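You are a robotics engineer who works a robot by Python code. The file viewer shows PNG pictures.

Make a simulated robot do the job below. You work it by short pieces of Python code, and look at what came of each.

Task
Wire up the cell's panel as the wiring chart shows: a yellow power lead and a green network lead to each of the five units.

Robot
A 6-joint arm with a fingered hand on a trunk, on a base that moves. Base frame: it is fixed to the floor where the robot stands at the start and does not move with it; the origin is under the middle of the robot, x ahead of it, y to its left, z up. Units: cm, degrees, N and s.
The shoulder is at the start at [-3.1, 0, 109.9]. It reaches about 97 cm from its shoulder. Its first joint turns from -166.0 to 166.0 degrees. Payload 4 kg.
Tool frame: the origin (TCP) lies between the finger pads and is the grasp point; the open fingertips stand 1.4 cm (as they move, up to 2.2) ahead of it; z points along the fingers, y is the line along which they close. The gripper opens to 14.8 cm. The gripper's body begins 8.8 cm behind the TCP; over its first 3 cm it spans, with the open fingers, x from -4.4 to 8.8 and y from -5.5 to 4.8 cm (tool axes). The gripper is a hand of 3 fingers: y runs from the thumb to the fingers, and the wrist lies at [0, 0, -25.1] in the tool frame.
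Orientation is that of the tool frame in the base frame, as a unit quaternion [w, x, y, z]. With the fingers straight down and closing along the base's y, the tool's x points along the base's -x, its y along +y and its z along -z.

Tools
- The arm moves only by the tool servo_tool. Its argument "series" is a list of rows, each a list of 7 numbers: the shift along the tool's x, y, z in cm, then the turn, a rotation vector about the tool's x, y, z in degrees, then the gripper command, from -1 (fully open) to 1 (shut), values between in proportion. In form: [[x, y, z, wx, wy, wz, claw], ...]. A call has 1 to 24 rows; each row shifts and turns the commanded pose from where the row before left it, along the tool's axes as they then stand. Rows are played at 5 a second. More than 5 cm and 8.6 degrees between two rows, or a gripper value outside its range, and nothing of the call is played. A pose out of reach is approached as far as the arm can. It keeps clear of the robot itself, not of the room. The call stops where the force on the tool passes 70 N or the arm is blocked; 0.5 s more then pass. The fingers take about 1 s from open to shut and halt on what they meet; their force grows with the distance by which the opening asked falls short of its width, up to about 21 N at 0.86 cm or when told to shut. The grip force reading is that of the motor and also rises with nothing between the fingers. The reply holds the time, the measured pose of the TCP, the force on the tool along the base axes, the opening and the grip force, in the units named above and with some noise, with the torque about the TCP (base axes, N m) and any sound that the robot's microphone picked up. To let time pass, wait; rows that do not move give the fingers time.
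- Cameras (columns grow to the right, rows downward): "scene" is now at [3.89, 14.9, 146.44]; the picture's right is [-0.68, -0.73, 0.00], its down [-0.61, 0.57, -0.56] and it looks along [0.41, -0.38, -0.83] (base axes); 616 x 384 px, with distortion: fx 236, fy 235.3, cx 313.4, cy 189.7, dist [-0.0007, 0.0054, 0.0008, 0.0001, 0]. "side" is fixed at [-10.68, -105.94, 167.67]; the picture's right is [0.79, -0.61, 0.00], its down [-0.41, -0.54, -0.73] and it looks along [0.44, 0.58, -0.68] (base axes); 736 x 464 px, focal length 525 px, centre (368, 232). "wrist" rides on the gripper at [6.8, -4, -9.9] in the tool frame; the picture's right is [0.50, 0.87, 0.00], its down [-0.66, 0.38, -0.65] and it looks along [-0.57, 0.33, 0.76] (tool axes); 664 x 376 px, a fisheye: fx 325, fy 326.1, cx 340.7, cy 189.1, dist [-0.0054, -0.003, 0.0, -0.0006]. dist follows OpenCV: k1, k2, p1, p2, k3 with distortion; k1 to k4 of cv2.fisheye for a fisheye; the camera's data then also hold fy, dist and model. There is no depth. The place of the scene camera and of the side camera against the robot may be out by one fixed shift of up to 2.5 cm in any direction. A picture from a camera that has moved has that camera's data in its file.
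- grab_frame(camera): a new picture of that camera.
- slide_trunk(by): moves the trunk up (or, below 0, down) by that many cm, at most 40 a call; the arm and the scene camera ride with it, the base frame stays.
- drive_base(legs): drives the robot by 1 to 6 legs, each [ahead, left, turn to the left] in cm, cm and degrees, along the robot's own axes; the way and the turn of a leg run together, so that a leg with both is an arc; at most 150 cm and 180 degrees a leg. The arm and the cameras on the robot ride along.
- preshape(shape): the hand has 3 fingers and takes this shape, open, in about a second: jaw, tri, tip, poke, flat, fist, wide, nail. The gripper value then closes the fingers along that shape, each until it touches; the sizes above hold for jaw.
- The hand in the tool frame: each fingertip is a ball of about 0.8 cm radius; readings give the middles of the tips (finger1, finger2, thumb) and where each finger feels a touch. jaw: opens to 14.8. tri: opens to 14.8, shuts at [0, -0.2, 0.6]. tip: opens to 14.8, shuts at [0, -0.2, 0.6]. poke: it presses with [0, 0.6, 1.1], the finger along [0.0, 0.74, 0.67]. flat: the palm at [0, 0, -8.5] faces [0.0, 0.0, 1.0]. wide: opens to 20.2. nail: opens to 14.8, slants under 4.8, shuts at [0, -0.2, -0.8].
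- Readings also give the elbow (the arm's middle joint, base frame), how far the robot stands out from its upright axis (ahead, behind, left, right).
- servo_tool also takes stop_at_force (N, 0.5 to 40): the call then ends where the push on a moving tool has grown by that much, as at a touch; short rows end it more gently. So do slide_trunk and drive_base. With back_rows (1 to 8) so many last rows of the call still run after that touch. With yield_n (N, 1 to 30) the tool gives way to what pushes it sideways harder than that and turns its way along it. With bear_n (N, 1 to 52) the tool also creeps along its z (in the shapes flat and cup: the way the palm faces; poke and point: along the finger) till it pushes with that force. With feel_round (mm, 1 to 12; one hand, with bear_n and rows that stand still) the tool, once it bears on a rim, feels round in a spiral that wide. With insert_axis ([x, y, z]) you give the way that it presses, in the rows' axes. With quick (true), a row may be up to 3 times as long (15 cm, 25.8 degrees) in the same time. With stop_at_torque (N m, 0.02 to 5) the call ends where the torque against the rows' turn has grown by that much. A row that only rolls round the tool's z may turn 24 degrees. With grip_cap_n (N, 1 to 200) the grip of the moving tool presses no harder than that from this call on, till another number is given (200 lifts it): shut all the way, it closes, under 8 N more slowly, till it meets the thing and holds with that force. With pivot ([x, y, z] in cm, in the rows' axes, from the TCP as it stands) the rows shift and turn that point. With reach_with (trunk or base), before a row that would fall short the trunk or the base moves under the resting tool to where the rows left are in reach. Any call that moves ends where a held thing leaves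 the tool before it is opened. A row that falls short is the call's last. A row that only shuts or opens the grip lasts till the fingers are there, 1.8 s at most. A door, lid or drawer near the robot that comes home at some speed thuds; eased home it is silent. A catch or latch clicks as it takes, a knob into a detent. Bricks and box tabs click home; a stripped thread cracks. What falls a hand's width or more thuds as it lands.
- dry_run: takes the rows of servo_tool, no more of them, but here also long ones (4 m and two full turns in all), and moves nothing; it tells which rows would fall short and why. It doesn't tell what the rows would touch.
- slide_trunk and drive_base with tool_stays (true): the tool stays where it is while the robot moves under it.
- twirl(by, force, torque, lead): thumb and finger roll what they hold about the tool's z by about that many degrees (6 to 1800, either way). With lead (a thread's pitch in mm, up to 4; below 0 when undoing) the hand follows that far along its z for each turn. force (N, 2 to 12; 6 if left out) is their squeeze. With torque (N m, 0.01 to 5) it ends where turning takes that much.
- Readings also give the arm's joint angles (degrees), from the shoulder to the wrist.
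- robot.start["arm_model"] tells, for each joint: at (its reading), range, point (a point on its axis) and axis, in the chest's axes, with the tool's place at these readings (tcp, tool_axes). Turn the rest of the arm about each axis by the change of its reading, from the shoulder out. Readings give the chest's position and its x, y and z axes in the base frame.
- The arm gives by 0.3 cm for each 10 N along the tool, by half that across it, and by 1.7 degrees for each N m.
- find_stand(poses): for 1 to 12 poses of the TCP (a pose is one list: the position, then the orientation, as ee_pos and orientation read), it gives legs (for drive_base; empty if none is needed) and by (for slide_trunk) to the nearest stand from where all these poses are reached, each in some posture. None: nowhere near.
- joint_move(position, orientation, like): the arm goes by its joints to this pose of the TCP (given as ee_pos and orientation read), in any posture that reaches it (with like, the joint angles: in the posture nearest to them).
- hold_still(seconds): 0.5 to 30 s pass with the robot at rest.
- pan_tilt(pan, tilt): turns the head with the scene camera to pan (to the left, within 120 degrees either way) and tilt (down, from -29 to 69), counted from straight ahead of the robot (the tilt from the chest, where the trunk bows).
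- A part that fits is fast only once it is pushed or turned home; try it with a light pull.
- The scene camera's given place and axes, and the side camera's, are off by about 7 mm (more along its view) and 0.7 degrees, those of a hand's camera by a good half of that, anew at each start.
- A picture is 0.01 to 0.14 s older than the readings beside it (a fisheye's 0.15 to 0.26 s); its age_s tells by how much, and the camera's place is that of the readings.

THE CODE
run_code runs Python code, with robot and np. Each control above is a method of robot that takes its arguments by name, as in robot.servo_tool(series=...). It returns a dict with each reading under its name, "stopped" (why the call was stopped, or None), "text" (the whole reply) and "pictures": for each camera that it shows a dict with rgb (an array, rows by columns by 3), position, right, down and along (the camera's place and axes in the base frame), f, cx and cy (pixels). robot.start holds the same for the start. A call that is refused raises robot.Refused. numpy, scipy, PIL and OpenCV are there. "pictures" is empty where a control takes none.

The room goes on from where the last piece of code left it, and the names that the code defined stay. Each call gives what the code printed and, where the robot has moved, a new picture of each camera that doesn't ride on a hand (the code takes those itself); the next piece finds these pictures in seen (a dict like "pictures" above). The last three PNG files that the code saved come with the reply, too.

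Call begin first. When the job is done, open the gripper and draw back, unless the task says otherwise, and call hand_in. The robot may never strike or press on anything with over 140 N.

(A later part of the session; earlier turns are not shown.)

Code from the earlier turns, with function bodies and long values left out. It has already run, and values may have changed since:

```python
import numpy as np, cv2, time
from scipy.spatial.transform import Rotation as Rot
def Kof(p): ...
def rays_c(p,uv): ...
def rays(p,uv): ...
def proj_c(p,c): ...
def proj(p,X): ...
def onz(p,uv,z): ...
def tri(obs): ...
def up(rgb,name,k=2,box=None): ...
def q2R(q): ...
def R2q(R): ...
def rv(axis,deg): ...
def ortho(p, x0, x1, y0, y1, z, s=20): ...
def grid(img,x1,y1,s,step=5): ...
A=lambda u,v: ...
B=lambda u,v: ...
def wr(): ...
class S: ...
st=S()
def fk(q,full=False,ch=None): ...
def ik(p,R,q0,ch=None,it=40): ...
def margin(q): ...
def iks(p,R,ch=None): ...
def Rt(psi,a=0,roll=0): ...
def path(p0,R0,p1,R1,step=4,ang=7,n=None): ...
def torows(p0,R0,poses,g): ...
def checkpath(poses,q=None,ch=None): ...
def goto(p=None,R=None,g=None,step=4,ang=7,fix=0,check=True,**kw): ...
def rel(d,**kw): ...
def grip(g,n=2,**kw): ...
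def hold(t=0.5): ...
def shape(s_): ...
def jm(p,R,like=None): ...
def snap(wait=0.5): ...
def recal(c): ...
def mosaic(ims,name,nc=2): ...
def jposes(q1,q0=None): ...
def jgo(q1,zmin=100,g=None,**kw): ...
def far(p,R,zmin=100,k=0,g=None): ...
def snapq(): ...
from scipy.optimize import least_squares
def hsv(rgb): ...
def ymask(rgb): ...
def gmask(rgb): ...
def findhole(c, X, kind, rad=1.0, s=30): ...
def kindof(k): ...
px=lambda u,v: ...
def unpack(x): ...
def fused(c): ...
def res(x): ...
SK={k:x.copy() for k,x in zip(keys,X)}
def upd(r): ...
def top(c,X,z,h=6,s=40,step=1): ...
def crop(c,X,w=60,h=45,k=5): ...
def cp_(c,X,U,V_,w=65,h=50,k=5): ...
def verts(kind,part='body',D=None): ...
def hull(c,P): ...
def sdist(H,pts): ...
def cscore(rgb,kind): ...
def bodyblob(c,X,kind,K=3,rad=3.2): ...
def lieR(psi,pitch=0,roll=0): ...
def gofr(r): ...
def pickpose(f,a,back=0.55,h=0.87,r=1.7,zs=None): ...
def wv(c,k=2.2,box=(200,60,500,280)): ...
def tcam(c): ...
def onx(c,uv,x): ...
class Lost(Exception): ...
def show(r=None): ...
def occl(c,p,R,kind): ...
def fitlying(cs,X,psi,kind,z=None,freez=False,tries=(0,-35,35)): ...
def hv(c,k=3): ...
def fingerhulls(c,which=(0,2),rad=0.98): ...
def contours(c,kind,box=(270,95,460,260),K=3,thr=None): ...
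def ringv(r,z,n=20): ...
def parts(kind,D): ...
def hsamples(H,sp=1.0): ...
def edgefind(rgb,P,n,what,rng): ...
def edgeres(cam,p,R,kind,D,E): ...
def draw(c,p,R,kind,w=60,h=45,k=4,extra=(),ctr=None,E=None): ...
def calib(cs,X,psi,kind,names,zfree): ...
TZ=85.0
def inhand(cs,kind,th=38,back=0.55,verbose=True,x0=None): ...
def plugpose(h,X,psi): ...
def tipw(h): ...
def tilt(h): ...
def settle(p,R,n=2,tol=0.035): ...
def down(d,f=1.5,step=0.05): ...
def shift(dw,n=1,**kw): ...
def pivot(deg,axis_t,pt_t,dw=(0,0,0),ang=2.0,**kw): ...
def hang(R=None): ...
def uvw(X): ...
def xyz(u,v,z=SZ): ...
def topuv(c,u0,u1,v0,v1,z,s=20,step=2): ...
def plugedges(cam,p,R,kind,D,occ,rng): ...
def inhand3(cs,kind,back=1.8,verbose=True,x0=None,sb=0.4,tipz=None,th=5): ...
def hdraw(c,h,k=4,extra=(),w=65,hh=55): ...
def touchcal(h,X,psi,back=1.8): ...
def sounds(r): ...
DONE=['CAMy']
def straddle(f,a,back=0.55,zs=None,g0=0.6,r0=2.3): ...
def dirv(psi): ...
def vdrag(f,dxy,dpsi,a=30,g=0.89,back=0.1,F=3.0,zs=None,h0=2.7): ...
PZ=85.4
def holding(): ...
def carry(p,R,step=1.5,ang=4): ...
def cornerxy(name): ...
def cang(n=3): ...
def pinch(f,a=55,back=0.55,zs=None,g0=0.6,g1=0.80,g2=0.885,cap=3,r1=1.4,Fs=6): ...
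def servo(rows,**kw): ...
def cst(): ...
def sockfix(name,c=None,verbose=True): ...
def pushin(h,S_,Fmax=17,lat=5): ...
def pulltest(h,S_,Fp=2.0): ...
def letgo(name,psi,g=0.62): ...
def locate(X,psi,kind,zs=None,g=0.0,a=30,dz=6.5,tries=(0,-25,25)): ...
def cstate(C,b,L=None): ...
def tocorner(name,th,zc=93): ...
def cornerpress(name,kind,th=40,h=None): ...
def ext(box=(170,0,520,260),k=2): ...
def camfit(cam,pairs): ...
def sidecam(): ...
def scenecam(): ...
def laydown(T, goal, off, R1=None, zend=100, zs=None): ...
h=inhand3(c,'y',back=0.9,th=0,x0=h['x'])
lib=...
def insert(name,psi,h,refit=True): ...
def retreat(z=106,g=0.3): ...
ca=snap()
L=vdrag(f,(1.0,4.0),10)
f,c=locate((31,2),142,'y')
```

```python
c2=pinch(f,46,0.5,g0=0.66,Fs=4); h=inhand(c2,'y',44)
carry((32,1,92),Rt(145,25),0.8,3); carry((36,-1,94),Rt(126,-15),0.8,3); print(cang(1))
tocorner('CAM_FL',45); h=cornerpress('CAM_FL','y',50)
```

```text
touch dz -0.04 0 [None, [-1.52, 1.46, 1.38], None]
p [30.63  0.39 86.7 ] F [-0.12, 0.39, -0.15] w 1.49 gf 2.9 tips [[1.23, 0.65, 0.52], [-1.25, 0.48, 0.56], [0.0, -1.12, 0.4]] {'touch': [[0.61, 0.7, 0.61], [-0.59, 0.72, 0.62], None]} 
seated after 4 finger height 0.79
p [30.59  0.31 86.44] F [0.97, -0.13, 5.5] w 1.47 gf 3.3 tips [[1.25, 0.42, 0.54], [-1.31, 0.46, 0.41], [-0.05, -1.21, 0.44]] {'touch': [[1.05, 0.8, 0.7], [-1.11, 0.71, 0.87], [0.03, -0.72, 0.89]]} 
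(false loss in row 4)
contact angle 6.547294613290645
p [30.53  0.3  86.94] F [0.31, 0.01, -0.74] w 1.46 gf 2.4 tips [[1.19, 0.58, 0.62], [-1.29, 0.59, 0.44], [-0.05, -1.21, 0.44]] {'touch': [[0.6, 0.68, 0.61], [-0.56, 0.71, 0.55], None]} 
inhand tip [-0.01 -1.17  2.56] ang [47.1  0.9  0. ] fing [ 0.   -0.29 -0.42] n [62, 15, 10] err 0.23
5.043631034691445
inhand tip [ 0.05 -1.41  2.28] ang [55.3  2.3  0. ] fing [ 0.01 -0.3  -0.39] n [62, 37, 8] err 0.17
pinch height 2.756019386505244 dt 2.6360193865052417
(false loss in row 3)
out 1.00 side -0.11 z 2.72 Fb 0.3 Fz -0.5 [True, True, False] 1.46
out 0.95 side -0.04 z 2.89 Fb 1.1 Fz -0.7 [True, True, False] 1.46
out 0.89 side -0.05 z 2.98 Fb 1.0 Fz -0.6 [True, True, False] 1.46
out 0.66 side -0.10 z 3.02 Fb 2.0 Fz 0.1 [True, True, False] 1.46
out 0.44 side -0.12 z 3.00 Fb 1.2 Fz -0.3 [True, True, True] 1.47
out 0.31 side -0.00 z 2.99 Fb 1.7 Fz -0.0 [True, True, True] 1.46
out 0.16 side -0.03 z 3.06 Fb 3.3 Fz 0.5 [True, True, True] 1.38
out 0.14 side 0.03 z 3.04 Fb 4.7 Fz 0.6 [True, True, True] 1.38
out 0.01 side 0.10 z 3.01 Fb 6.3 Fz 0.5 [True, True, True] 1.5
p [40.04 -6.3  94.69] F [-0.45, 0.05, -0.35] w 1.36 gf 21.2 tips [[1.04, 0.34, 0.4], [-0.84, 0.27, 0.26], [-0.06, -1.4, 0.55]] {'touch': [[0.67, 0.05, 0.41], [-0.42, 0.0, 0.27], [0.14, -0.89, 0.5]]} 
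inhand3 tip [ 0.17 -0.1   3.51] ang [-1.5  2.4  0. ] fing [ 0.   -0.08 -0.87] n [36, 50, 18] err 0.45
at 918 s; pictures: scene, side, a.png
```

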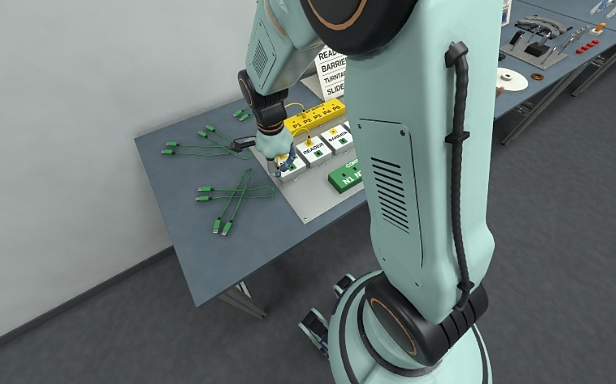

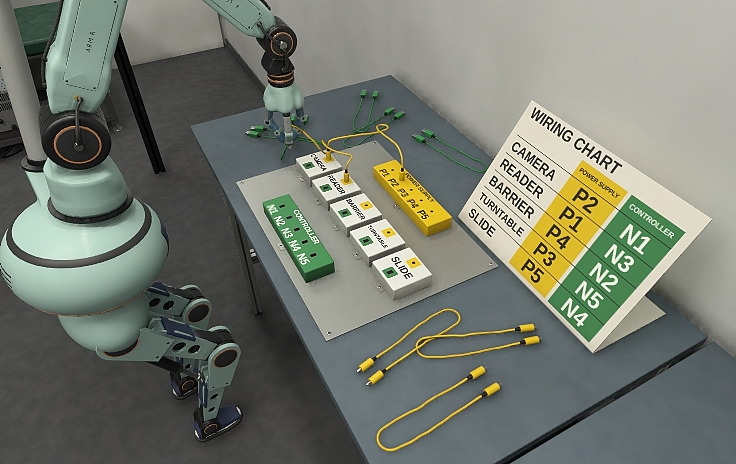

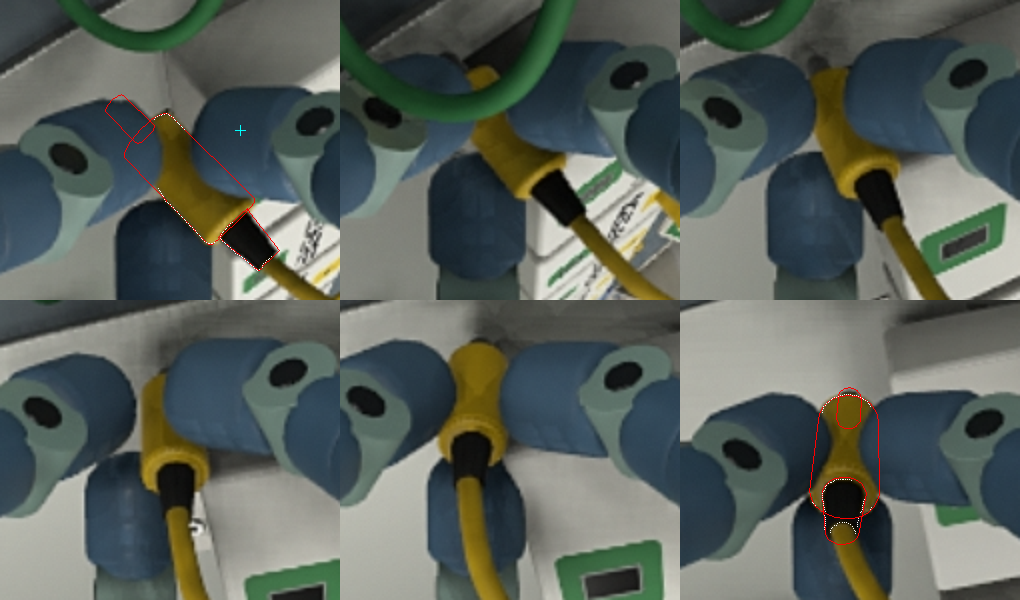

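```python
carry((38,-10,105),Rt(140,0),2,5); carry((39,-22,110),Rt(185,0),2,5); carry((47,-27,111),Rt(235,0),2,5)
S_=SK['P1']; psi=285
p,R=plugpose(h,S_+[0,0,10],psi); carry(p,R,1.5,5)
p,R=plugpose(h,S_+[0,0,4],psi); carry(p,R,1.5,5); c=snap(); show()
mosaic([c['rgb'],np.asarray(ext((270,80,470,193),3.32).resize((664,376)))],'a.png')
```

```text
p [ 57.18 -25.92  96.33] F [-0.12, 0.52, -0.34] w 1.36 gf 21.0 tips [[1.05, 0.5, 0.41], [-0.9, 0.3, 0.24], [-0.02, -1.33, 0.49]] {'touch': [[0.6, 0.18, 0.37], [-0.41, 0.1, 0.32], [0.12, -0.78, 0.47]]}
at 929 s; pictures: scene, side, a.png
```

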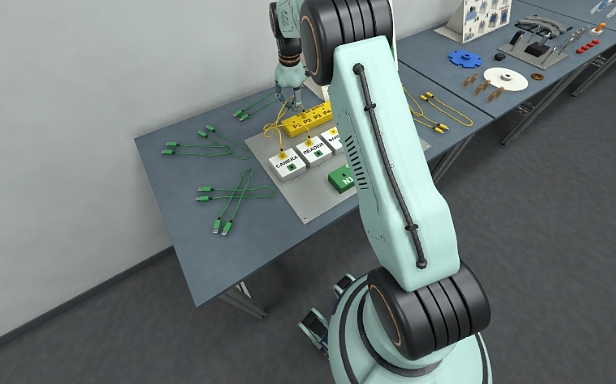

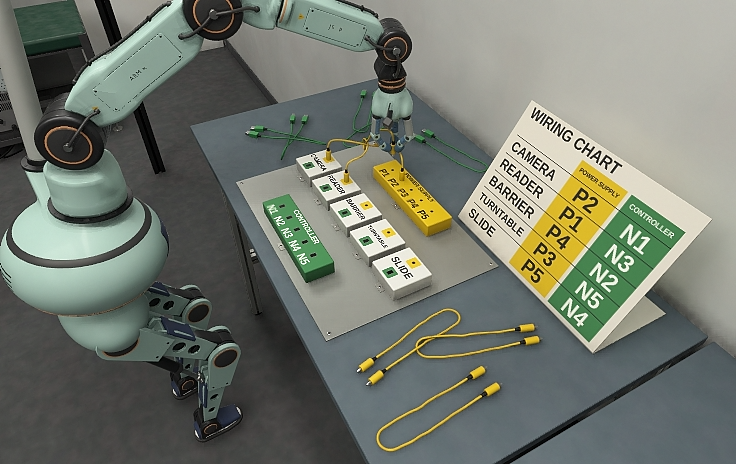

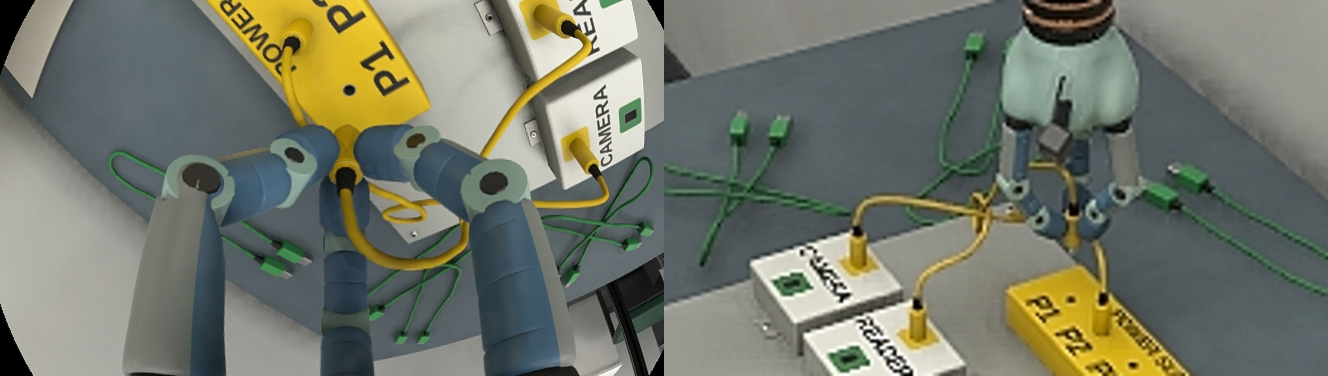

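```python
h2=inhand3(c,'y',back=0.85,th=0,x0=h['x'],sb=0.1)
if insert('P1',285,h): retreat(108)
```

```text
inhand3 tip [-0.03 -0.02  3.49] ang [-1.8 -1.   0. ] fing [ 0.01 -0.06 -0.87] n [11, 51, 16] err 0.62
socket seen off by [-0.05  0.08  0.  ]
first contact [-0.02  0.05 -0.23] [0.47, 0.08, 0.82]
heard snap
[(-0.22, 2.1), (-0.36, 3.3), (-0.42, 3.8), (-0.37, 5.0), (-0.46, 6.6), (-0.46, 6.2), (-0.6, 8.2), (-0.6, 8.8), (-0.47, 9.7), (-0.56, 10.4), (-0.7, 12.6), (-0.7, 12.6), (-0.89, 10.2), (-1.03, 10.6), (-1.15, 11.7), (-1.06, 12.9)] F [-0.08, -0.45, 12.9] ['snap']
pull [-0.56, -0.17, -2.38] rise 0.01
retreat [ 57.15 -25.97 107.95] [0.1, 0.19, 0.44]
at 968 s; pictures: scene, side, a.png
```

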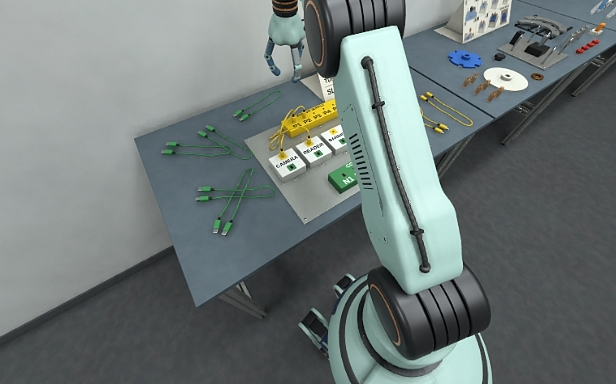

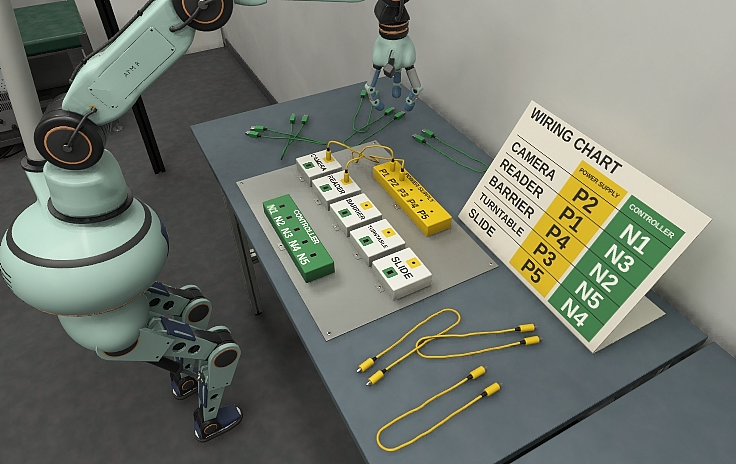

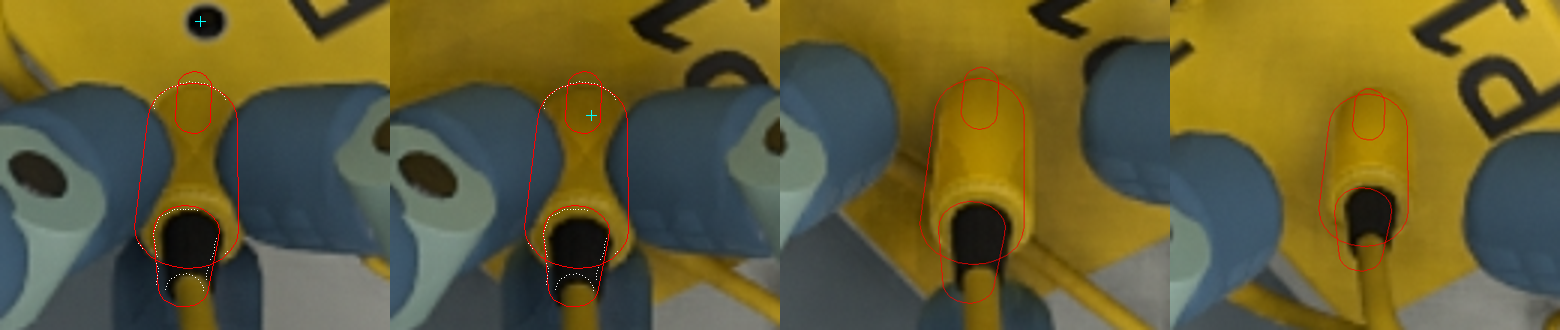

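```python
far((38,-8,112),Rt(171,0),zmin=105,g=-1)
print(st.r['robot x, y, heading'],st.cp)
r=upd(robot.drive_base(legs=[[-5.3,-25.5,0]])); print(r['text'])
print(st.fp-st.ep)
```

```text
[-0.13, 0.42, -0.2] [ -6.13   0.04 110.37]
time: 975.9
ee_pos: [32.73, -33.57, 112.13]
orientation: [0.001, 0.76, 0.65, -0.003]
contact_force: [-0.4, -0.2, -0.1]
torque: [-0.02, 0.0, -0.02]
grip_width: 14.74
gripper_force: 0.1
shape: tri
fingertips: [[7.09, 4.08, 0.59], [-7.13, 4.1, 0.6], [-0.02, -8.22, 0.58]]
joint angles: [12.3, -1.3, 0.0, 104.8, 1.7, 68.0, -4.0]
elbow: [0.01, -26.12, 146.55]
trunk travel left (down, up): [-25.1, 6.6]
robot x, y, heading: [-5.28, -25.46, -0.2]
stands out: [44.4, 29.2, 35.1, 26.0]
chest position: [-11.36, -25.42, 110.45]
chest axes: [[0.9881, -0.0031, -0.1535], [0.0031, 1.0, -0.0005], [0.1535, 0.0, 0.9881]]
head pan, tilt: [-43.1, 56.2]
[ 0.01 -0.09 -0.07]
at 976 s; pictures: scene, side
```

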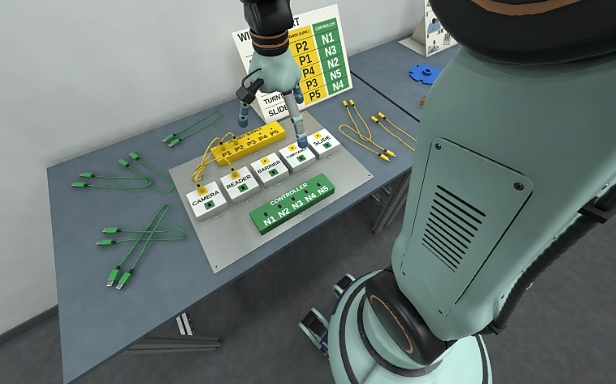

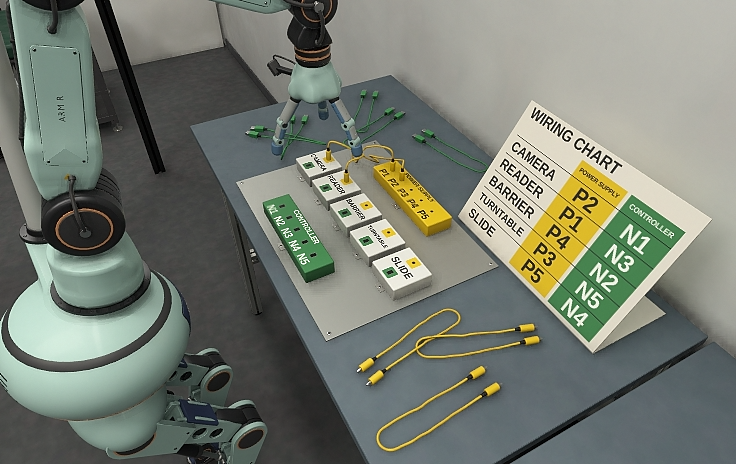

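```python
lib=r'''
st.ch=None
def upd(r):
    if 'ee_pos' in r:
        st.r=r; st.ep=np.array(r['ee_pos'],float); st.eR=q2R(r['orientation']); st.q=np.array(r['joint angles'],float)
        cp=np.array(r['chest position'],float); cR=Rot.from_matrix(np.array(r['chest axes']).T).as_matrix()
        if st.ch is None or np.linalg.norm(cp-st.ch[0])>0.4 or np.degrees(Rot.from_matrix(cR.T@st.ch[1]).magnitude())>0.5:
            if st.ch is not None: print('chest moved',cp-st.ch[0])
            st.ch=(cp,cR); st.cp,st.cR=cp,cR; st.T=(np.zeros(3),np.eye(3))
        st.fp,st.fR=fk(st.q); st.p=st.fp.copy(); st.R=st.fR.copy()
    return r
def reloc(views=(((34,-30,101),171,0),((42,-38,103),130,0),((42,-33,103),215,0))):
    D=[]
    for p,psi,a in views:
        far(p,Rt(psi,a),zmin=99,g=-1); c=snap()
        for k,X in SK.items():
            if k in DONE: continue
            uv=findhole(c,X,kindof(k),0.9)
            if uv is not None: D.append((c,X,uv))
    cp,cR=st.cp,st.cR; O=np.array([42,-32,95.])
    def f(x):
        M=Rot.from_rotvec(x[3:]).as_matrix()
        return np.r_[np.concatenate([proj(c,M.T@(X-O-x[:3])+O)[0]-uv for c,X,uv in D])/0.5,x[:3]/1,x[3:5]/0.002,x[5]/0.01]
    s_=least_squares(f,np.zeros(6),loss='soft_l1'); M=Rot.from_rotvec(s_.x[3:]).as_matrix()
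    st.cp=M@(cp-O)+O+s_.x[:3]; st.cR=M@cR; upd(st.r)
    print('reloc n',len(D),'shift',s_.x[:3],'rot',np.degrees(s_.x[3:]),'rms px %.2f'%(0.5*np.sqrt(np.mean(s_.fun[:-6]**2))))
'''
open('lib30.py','w').write(lib); exec(lib)
hold(); reloc()
goto((33,-58,104),Rt(150,15)); ca=snap()
goto((33,-68,104),Rt(200,15)); cb=snap()
top(ca,(32,-69),85.4,22,22,5).save('a.png')
```

```text
reloc n 26 shift [ 0.04 -0.02  0.07] rot [ 0.02 -0.01 -0.08] rms px 0.23
at 992 s; pictures: scene, side, a.png
```

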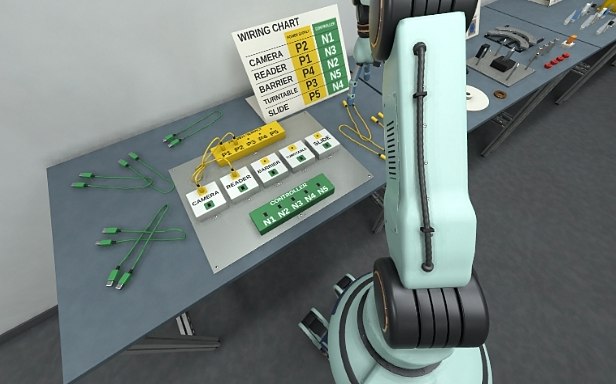

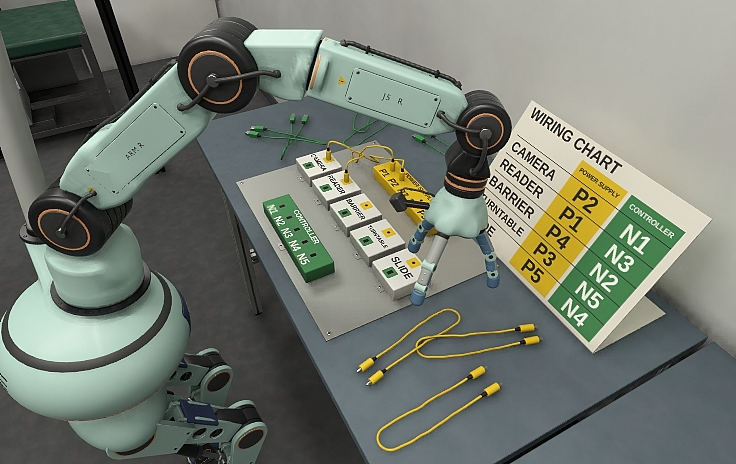

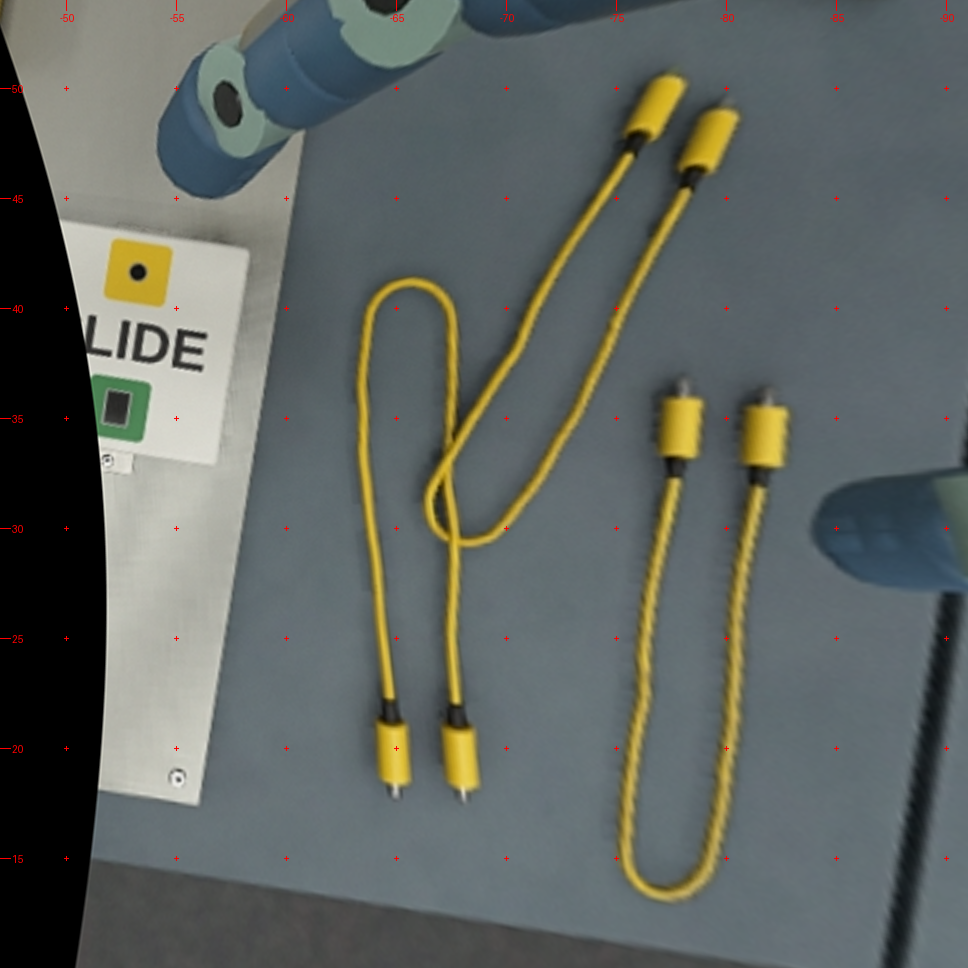

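```python
def cornercheck(name):
    C,psi=cornerxy(name); b=dirv(psi)
    for a_,d_,z in((-44,4,90.5),(-44,1.2,88.2),(0,0.7,88.8)): print(name,a_,[np.round(q).astype(int).tolist() for q in iks(np.r_[(C+d_*b)[:2],z],Rt(psi,a_))])
cornercheck('SLI_FR')
goto((22,-65,100),Rt(183,25),g=0)
f,c=locate((19.7,-64.9),183,'y'); c2=pinch(f,48,0.5,g0=0.7,Fs=4); h=inhand(c2,'y',42)
mosaic([draw(c,f['p'],f['R'],'y',65,55,3),hdraw(c2,h,3)],'a.png')
```

```text
SLI_FR -44 [[61, 37, 0, 105, -118, -62, 37], [61, 37, 0, 105, 62, 62, -143]]
SLI_FR -44 [[57, 39, 0, 106, -114, -59, 36], [57, 39, 0, 106, 66, 59, -144]]
SLI_FR 0 [[38, 31, 0, 101, 8, 42, -80], [38, 31, 0, 101, -172, -42, 100]]
plug [ 20.06 -64.7  183.56] err 0.16 0.48
touch dz -0.04 2 [None, [-1.44, 1.24, 1.41], None]
p [ 20.49 -64.72  86.82] F [0.78, -0.12, 0.58] w 1.74 gf 3.4 tips [[1.19, 0.52, 0.47], [-1.29, 0.55, 0.45], [0.0, -1.39, 0.36]] {'touch': [[0.61, 0.69, 0.62], [-0.61, 0.71, 0.55], None]} 
seated after 4 finger height 0.96
p [ 20.56 -64.69  86.53] F [1.24, -0.06, 4.57] w 1.71 gf 2.8 tips [[1.21, 0.39, 0.4], [-1.28, 0.47, 0.35], [0.04, -1.38, 0.5]] {'touch': [[0.56, 0.5, 0.48], [-0.62, 0.49, 0.5], None]} 
contact angle 7.493047647814176
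p [ 20.4  -64.68  87.51] F [-0.29, 0.22, -0.37] w 1.72 gf 2.9 tips [[1.16, 0.52, 0.53], [-1.34, 0.6, 0.49], [0.04, -1.38, 0.5]] {'touch': [[0.56, 0.57, 0.58], [-0.78, 0.77, 0.52], None]} 
inhand tip [-0.14 -1.03  2.79] ang [43.9 -1.   0. ] fing [ 0.   -0.43 -0.5 ] n [67, 12, 11] err 0.25
at 1020 s; pictures: scene, side, a.png
```

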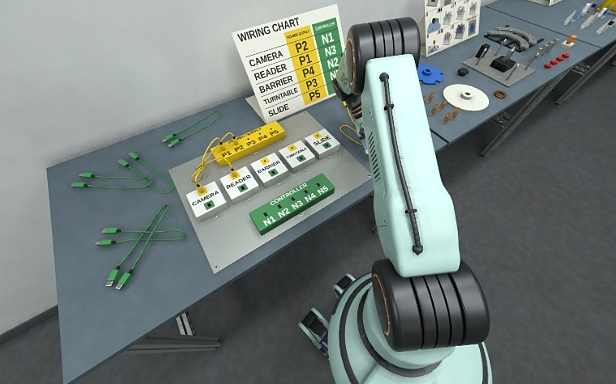

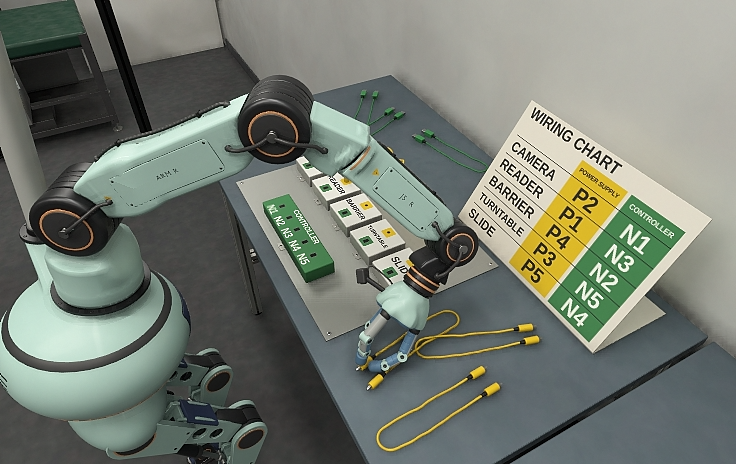

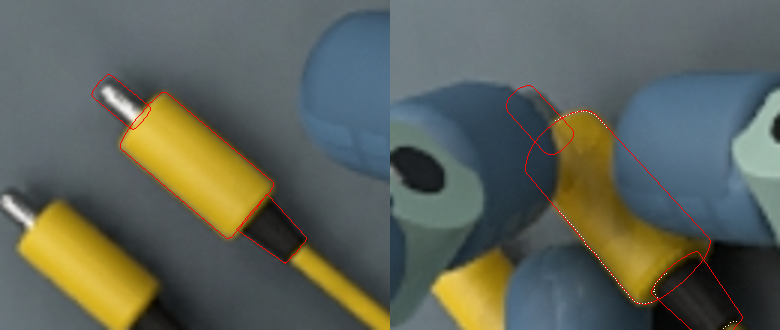

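```python
carry((22,-64.5,92),Rt(195,25),0.8,3); carry((27,-61,94),Rt(216,-15),0.8,3); print(cang(1))
tocorner('SLI_FR',45); h=cornerpress('SLI_FR','y',50)
```

```text
p [ 27.11 -61.01  94.06] F [0.2, -0.2, -0.2] w 0.85 gf 0.0 tips [[1.0, 0.55, 0.62], [-0.96, 0.63, 0.55], [0.01, -1.17, 0.65]] {} 
Traceback (most recent call last):
  File "code84", line 2, in <module>
    carry((22,-64.5,92),Rt(195,25),0.8,3); carry((27,-61,94),Rt(216,-15),0.8,3); print(cang(1))
                                           ~~~~~^^^^^^^^^^^^^^^^^^^^^^^^^^^^^^^
Lost: nothing felt in the hand
at 1028 s; pictures: scene, side
```

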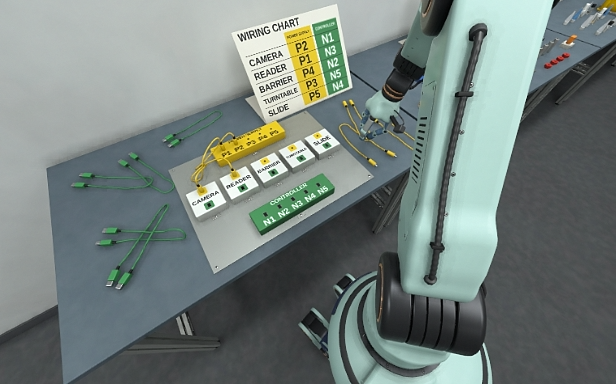

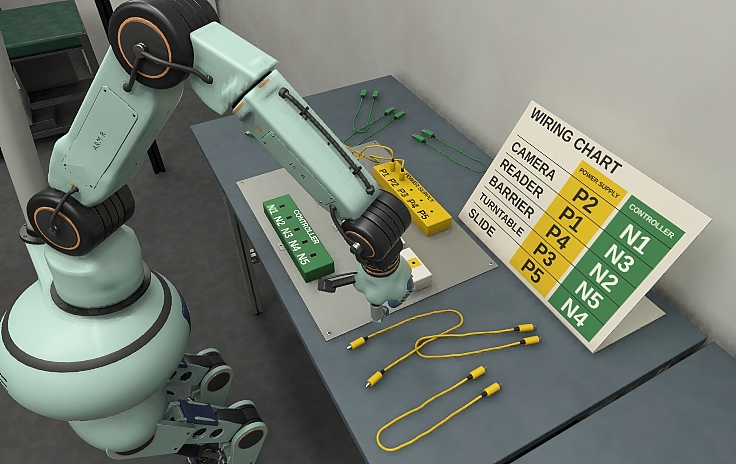

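```python
lib=r'''
def fheight(zs=None):
    mt=(np.array(st.r['fingertips'][0])+st.r['fingertips'][1])/2; return (st.p+st.R@mt)[2]-(zs or TZ)
def pinch(f,a=48,back=0.5,zs=None,g0=0.68,g1=0.72,g2=0.9,cap=3,Fp=6):
    r0=0.78+3.75*(1-g0); r1=0.78+3.75*(1-g1)
    dz=straddle(f,a,back,zs,g0,r0)
    if abs(dz)>0.35: raise Exception('odd touch height')
    if g1-g0>0.045:
        p2,R=pickpose(f,a,back,r=r1,zs=zs); p2[2]+=dz; goto(p2,R,g=g1,step=0.1,grip_cap_n=cap)
    hold()
    for k in range(7):
        if st.r['mean force'][2]>Fp: break
        shift([0,0,-0.1]); hold()
    print('pressed',k,'height %.2f'%fheight(zs),st.r['mean force'],st.r.get('touch'))
    v=st.R.T@np.array([0,0,-0.04]); g=st.g
    servo([[float(x) for x in v]+[0,0,0,g+(g2-g)*(i+1)/3] for i in range(3)],grip_cap_n=cap); hold(); print('closed, height %.2f'%fheight(zs)); show()
    shift([0,0,0.6],4); hold(); shift([0,0,1.0],4); print('contact angle',cang()); c=snap(); show(); return c
'''
open('lib31.py','w').write(lib); exec(lib)
goto((22,-61,95),Rt(195,25),g=0)
f,c=locate((20.5,-60.5),190,'y')
mosaic([top(c,f['p'],85.6,6,40,1),draw(c,f['p'],f['R'],'y',60,60,4)],'a.png')
```

```text
plug [ 21.53 -60.06 175.88] err 0.15 0.37
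at 1031 s; pictures: scene, side, a.png
```

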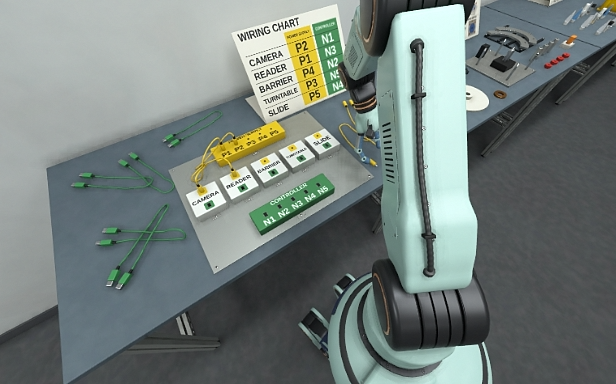

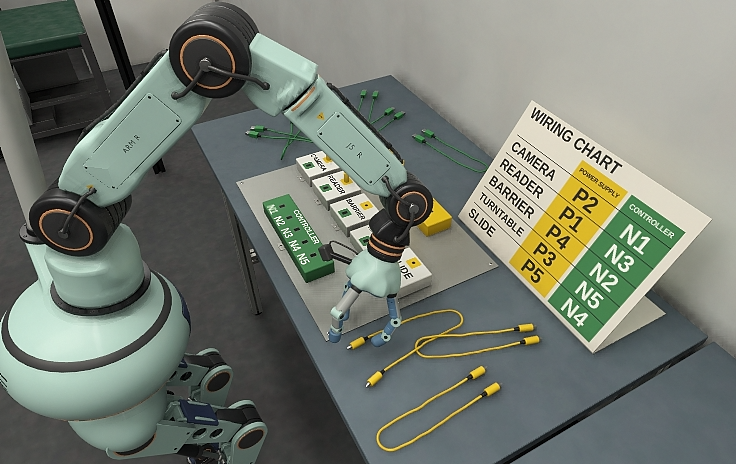

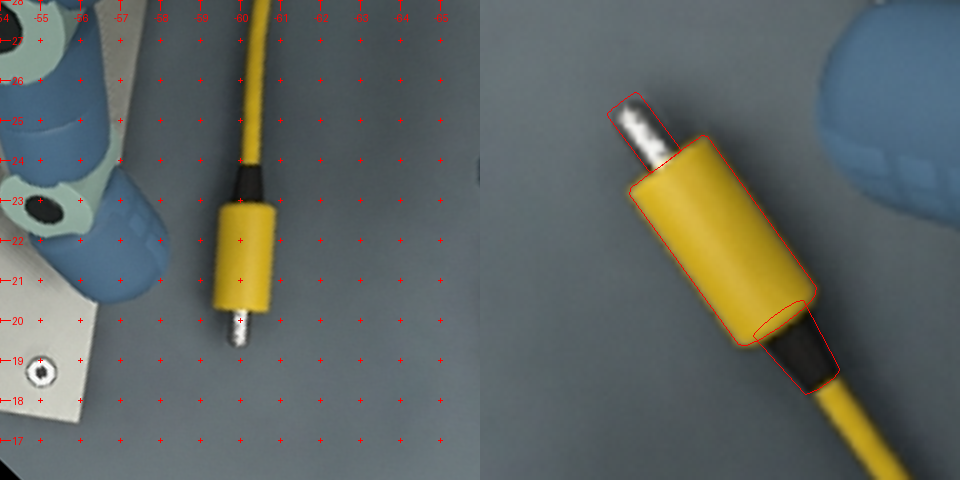

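```python
c2=pinch(f,46); h=inhand(c2,'y',44); hdraw(c2,h,3).save('a.png')
```

```text
touch dz -0.02 0 [[1.24, 1.31, 1.4], None, None]
pressed 3 height 0.88 [1.75, -0.74, 8.95] [[1.4, 1.35, 1.44], [-1.41, 1.28, 1.35], None]
closed, height 0.85
p [ 21.79 -60.12  86.64] F [-0.11, 0.01, 2.95] w 2.13 gf 3.1 tips [[1.37, 0.63, 0.4], [-1.37, 0.78, 0.41], [0.0, -1.47, 0.36]] {'touch': [[3.25, 2.11, -0.38], [-1.23, 1.13, 0.81], None]} 
contact angle 10.462802011451267
p [ 21.72 -60.09  88.02] F [-0.14, 0.06, -0.3] w 2.09 gf 3.0 tips [[1.32, 0.72, 0.42], [-1.31, 0.65, 0.42], [0.01, -1.39, 0.41]] {'touch': [[0.62, 0.77, 0.46], [-0.59, 0.75, 0.43], None]} 
inhand tip [ 0.04 -0.98  2.47] ang [46.7  1.   0. ] fing [ 0.01 -0.35 -0.38] n [78, 17, 12] err 0.37
at 1057 s; pictures: scene, side, a.png
```

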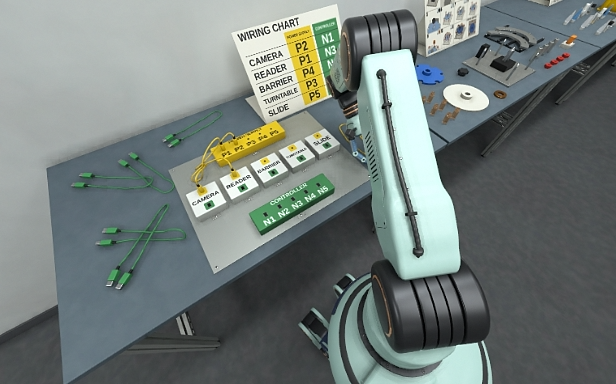

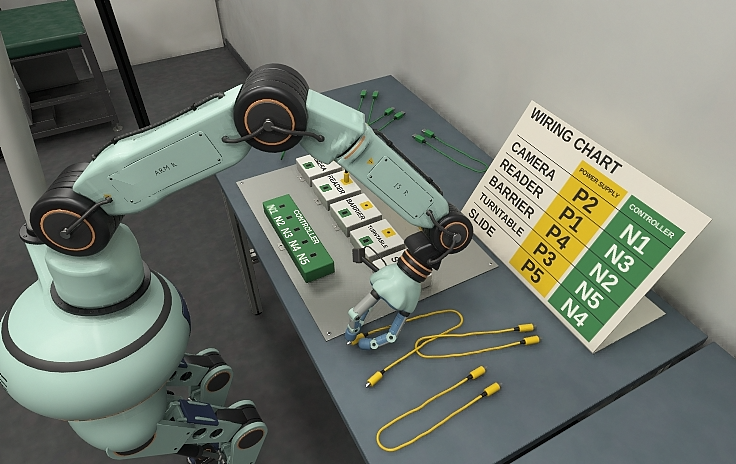

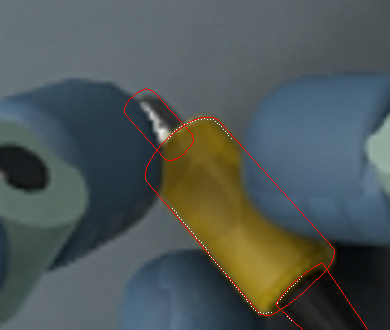

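```python
grip(st.g,2,grip_cap_n=4); print(cang(2)); show()
for p,psi,a in [((22,-60,92),180,35),((23,-60,95),195,15),((26,-60,96),210,-10),((29,-59.3,94),216,-35)]:
    carry(p,Rt(psi,a),0.8,3); print(p,cang(2),st.r['touch'][2])
tocorner('SLI_FR',45); h=cornerpress('SLI_FR','y',50)
```

```text
10.15745512108975
p [ 21.72 -60.09  88.02] F [-0.29, 0.05, 0.07] w 1.84 gf 4.5 tips [[1.3, 0.6, 0.39], [-1.31, 0.65, 0.42], [0.02, -1.37, 0.37]] {'touch': [[0.63, 0.73, 0.49], [-0.6, 0.7, 0.44], None]} 
(22, -60, 92) 14.2056287036935 None
(23, -60, 95) 12.192284434338536 None
(26, -60, 96) 5.842219693292057 None
(29, -59.3, 94) 1.7777735619050277 None
inhand tip [ 0.15 -1.35  2.14] ang [57.   2.9  0. ] fing [ 0.   -0.42 -0.33] n [73, 34, 8] err 0.23
pinch height 2.691138118708068 dt 2.5711381187080575
(false loss in row 8)
out 1.18 side 0.06 z 2.70 Fb 0.2 Fz 0.0 [True, True, False] 1.85
out 1.05 side 0.15 z 2.89 Fb 0.0 Fz -0.5 [True, True, False] 1.73
out 0.97 side 0.11 z 2.93 Fb 1.1 Fz 0.6 [True, True, False] 1.35
out 0.86 side 0.13 z 2.88 Fb 2.4 Fz -0.5 [True, True, False] 1.15
out 0.91 side 0.07 z 2.87 Fb 3.6 Fz 0.1 [True, True, True] 0.94
out 0.82 side 0.11 z 2.89 Fb 5.6 Fz -0.1 [True, True, True] 0.98
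out 0.72 side 0.22 z 3.02 Fb 7.6 Fz 0.3 [True, True, True] 0.99
Traceback (most recent call last):
  File "code87", line 5, in <module>
    tocorner('SLI_FR',45); h=cornerpress('SLI_FR','y',50)
                             ~~~~~~~~~~~^^^^^^^^^^^^^^^^^
Exception: not in far enough
at 1094 s; pictures: scene, side, a.png
```

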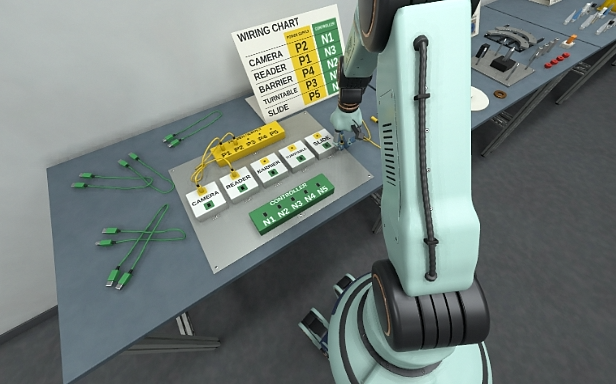

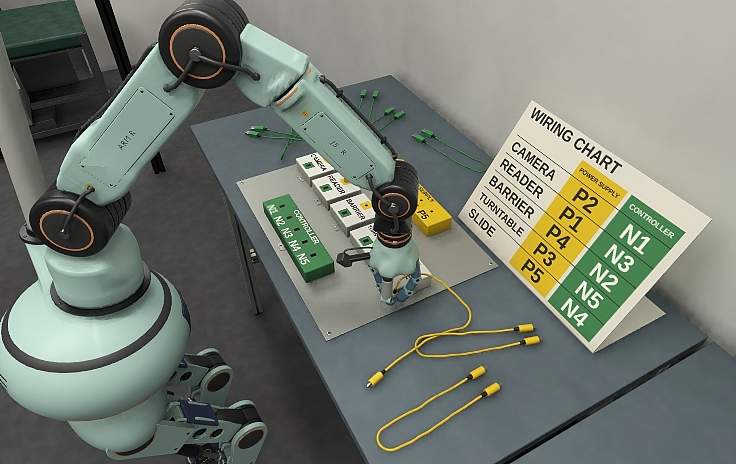

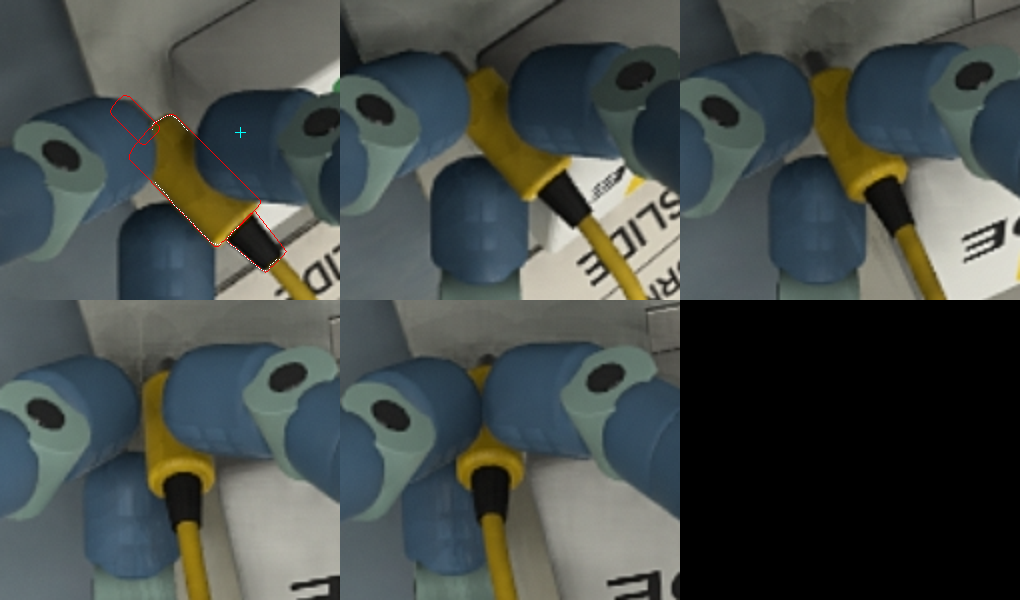

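```python
C,psi=cornerxy('SLI_FR'); b=dirv(psi); side=np.array([-b[1],b[0],0]); L=[]
show(); w=st.p-C; print('apex y',w@b,'side',w@side,'z',st.p[2]-PZ)
shift(-side*(w@side)*0.7+[0,0,-0.1])
v=st.R.T@(-b*0.03); servo([[float(x) for x in v]+[0,0,0,0.8]]*2); cstate(C,b,L); show(); print('apex y',(st.p-C)@b)
for k in range(4):
    ay=(st.p-C)@b
    if ay<0.75 or np.array(st.r['mean force'])@b>4: break
    shift(-b*min(0.15,ay-0.68)); cstate(C,b)
cstate(C,b,L); show(); print('apex y',(st.p-C)@b)
mosaic(L,'a.png')
```

```text
p [ 32.42 -56.78  88.85] F [-3.5, -8.16, 0.34] w 0.99 gf 4.3 tips [[0.96, 0.17, 0.39], [-1.54, 0.0, 0.48], [0.0, -0.95, 0.42]] {'touch': [[0.37, 0.18, 0.45], [-0.92, 0.09, 0.46], [-0.08, -0.48, 0.48]]} 
apex y 0.7988672137092874 side -0.07990087530051125 z 3.4513728417657603
out -0.21 side -0.04 z 2.68 Fb 1.0 Fz -0.4 [False, True, True] 1.49
p [ 32.53 -56.58  88.66] F [-0.39, -1.2, -0.39] w 1.49 gf 0.1 tips [[1.27, 0.77, 0.57], [-1.52, 0.84, 0.59], [0.0, -1.66, 0.61]] {'touch': [None, [-0.83, 1.15, 0.49], [-0.14, -0.87, 0.8]]} 
apex y 0.5947370737125977
out -0.21 side -0.13 z 2.68 Fb 1.2 Fz -0.3 [False, True, True] 1.45
p [ 32.53 -56.58  88.66] F [-0.28, -1.62, -0.31] w 1.45 gf 0.1 tips [[1.27, 0.77, 0.57], [-1.34, 0.84, 0.59], [0.0, -1.66, 0.61]] {'touch': [None, [-0.82, 1.1, 0.62], [-0.1, -0.92, 0.81]]} 
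apex y 0.5947370737125977
at 1098 s; pictures: scene, side, a.png
```

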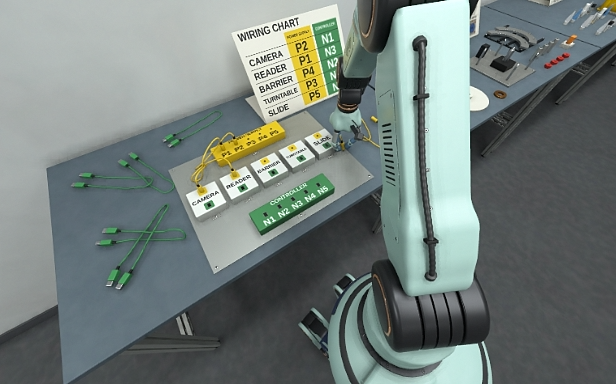

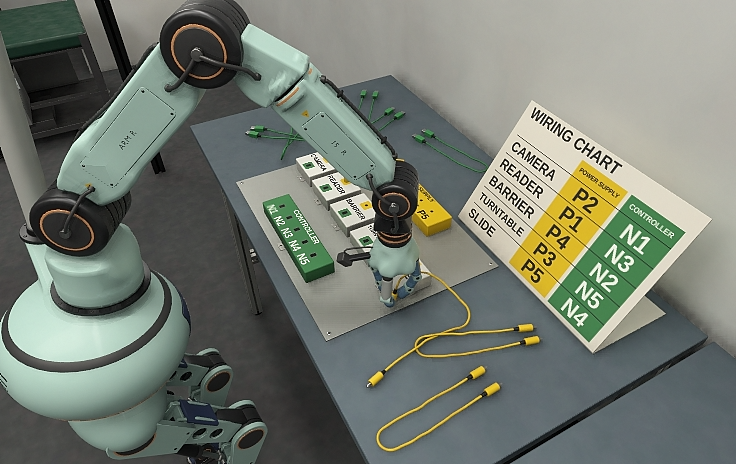

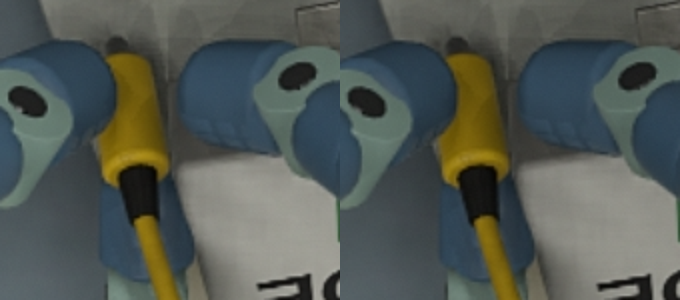

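```python
v=st.R.T@(b*0.07); servo([[float(x) for x in v]+[0,0,0,g] for g in(0.87,0.94,1.0)],grip_cap_n=8); hold(); show()
shift(b*0.1); grip(1.0,2,grip_cap_n=21); hold(); show()
shift(b*1.0+[0,0,0.4],3); shift([0,0,5.5],4); c=snap(); show(); h=inhand3(c,'y',back=0.45,th=0)
hdraw(c,h,4).save('a.png')
```

```text
p [ 32.44 -56.63  88.66] F [-0.03, -0.4, -0.23] w 1.38 gf 5.5 tips [[0.86, 0.51, 0.35], [-1.14, 0.71, 0.51], [0.0, -1.39, 0.46]] {'touch': [[0.44, 0.24, 0.52], [-0.51, 0.35, 0.41], [-0.05, -0.72, 0.57]]} 
p [ 32.39 -56.71  88.67] F [0.28, 0.16, 0.34] w 1.35 gf 15.1 tips [[0.84, 0.53, 0.39], [-0.95, 0.7, 0.49], [-0.04, -1.27, 0.51]] {'touch': [[0.45, 0.17, 0.44], [-0.55, 0.37, 0.31], [-0.06, -0.76, 0.55]]} 
p [ 31.5  -57.27  94.53] F [0.43, 0.13, 0.05] w 1.35 gf 15.1 tips [[0.84, 0.53, 0.39], [-0.95, 0.7, 0.49], [-0.04, -1.27, 0.51]] {'touch': [[0.19, 0.24, 0.36], [-0.57, 0.46, 0.42], [-0.06, -0.77, 0.58]]} 
inhand3 tip [ 0.07 -0.38  3.4 ] ang [ 7.2  9.1 -0. ] fing [ 0.35 -0.   -0.69] n [44, 72, 15] err 0.43
at 1104 s; pictures: scene, side, a.png
```

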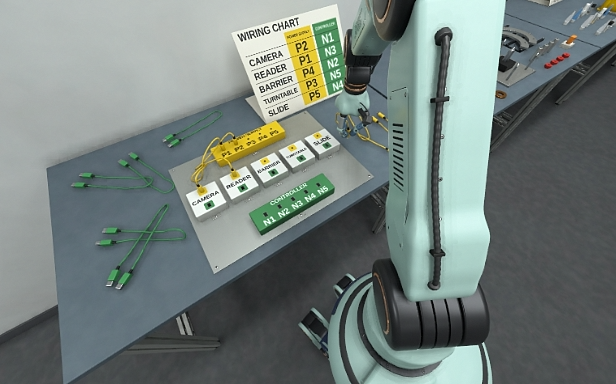

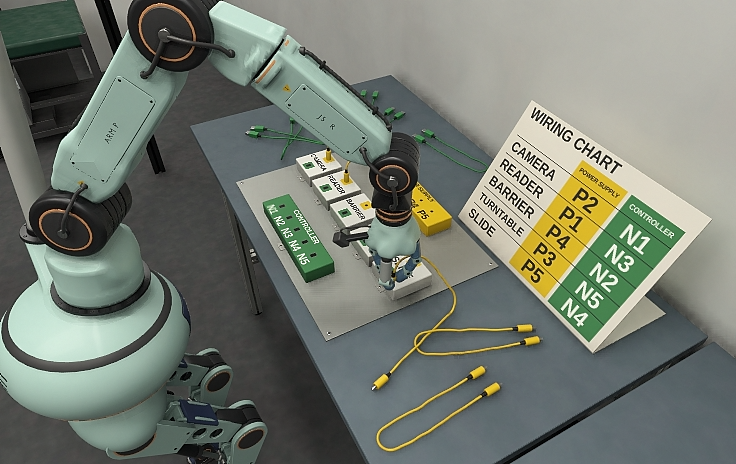

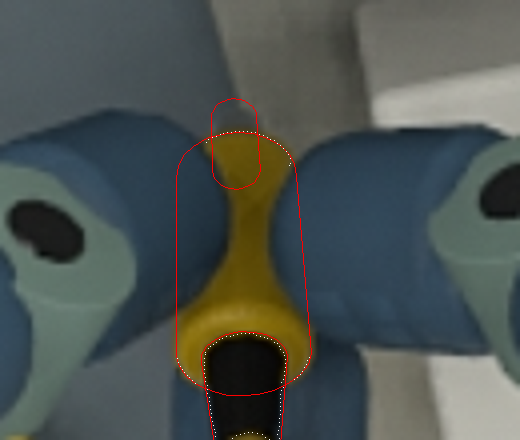

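```python
L=[]
for p in [(30,-60,106),(29,-61,116),(28,-61,127)]:
    carry(p,Rt(216,0),1.5); hold(1); print(st.r['mean force']); L.append(ext((300,130,600,430),1.6))
mosaic(L,'a.png',3)
```

```text
[0.12, -0.16, -0.2]
[0.02, -0.18, -0.34]
[-0.03, -0.07, -0.27]
at 1114 s; pictures: scene, side, a.png
```

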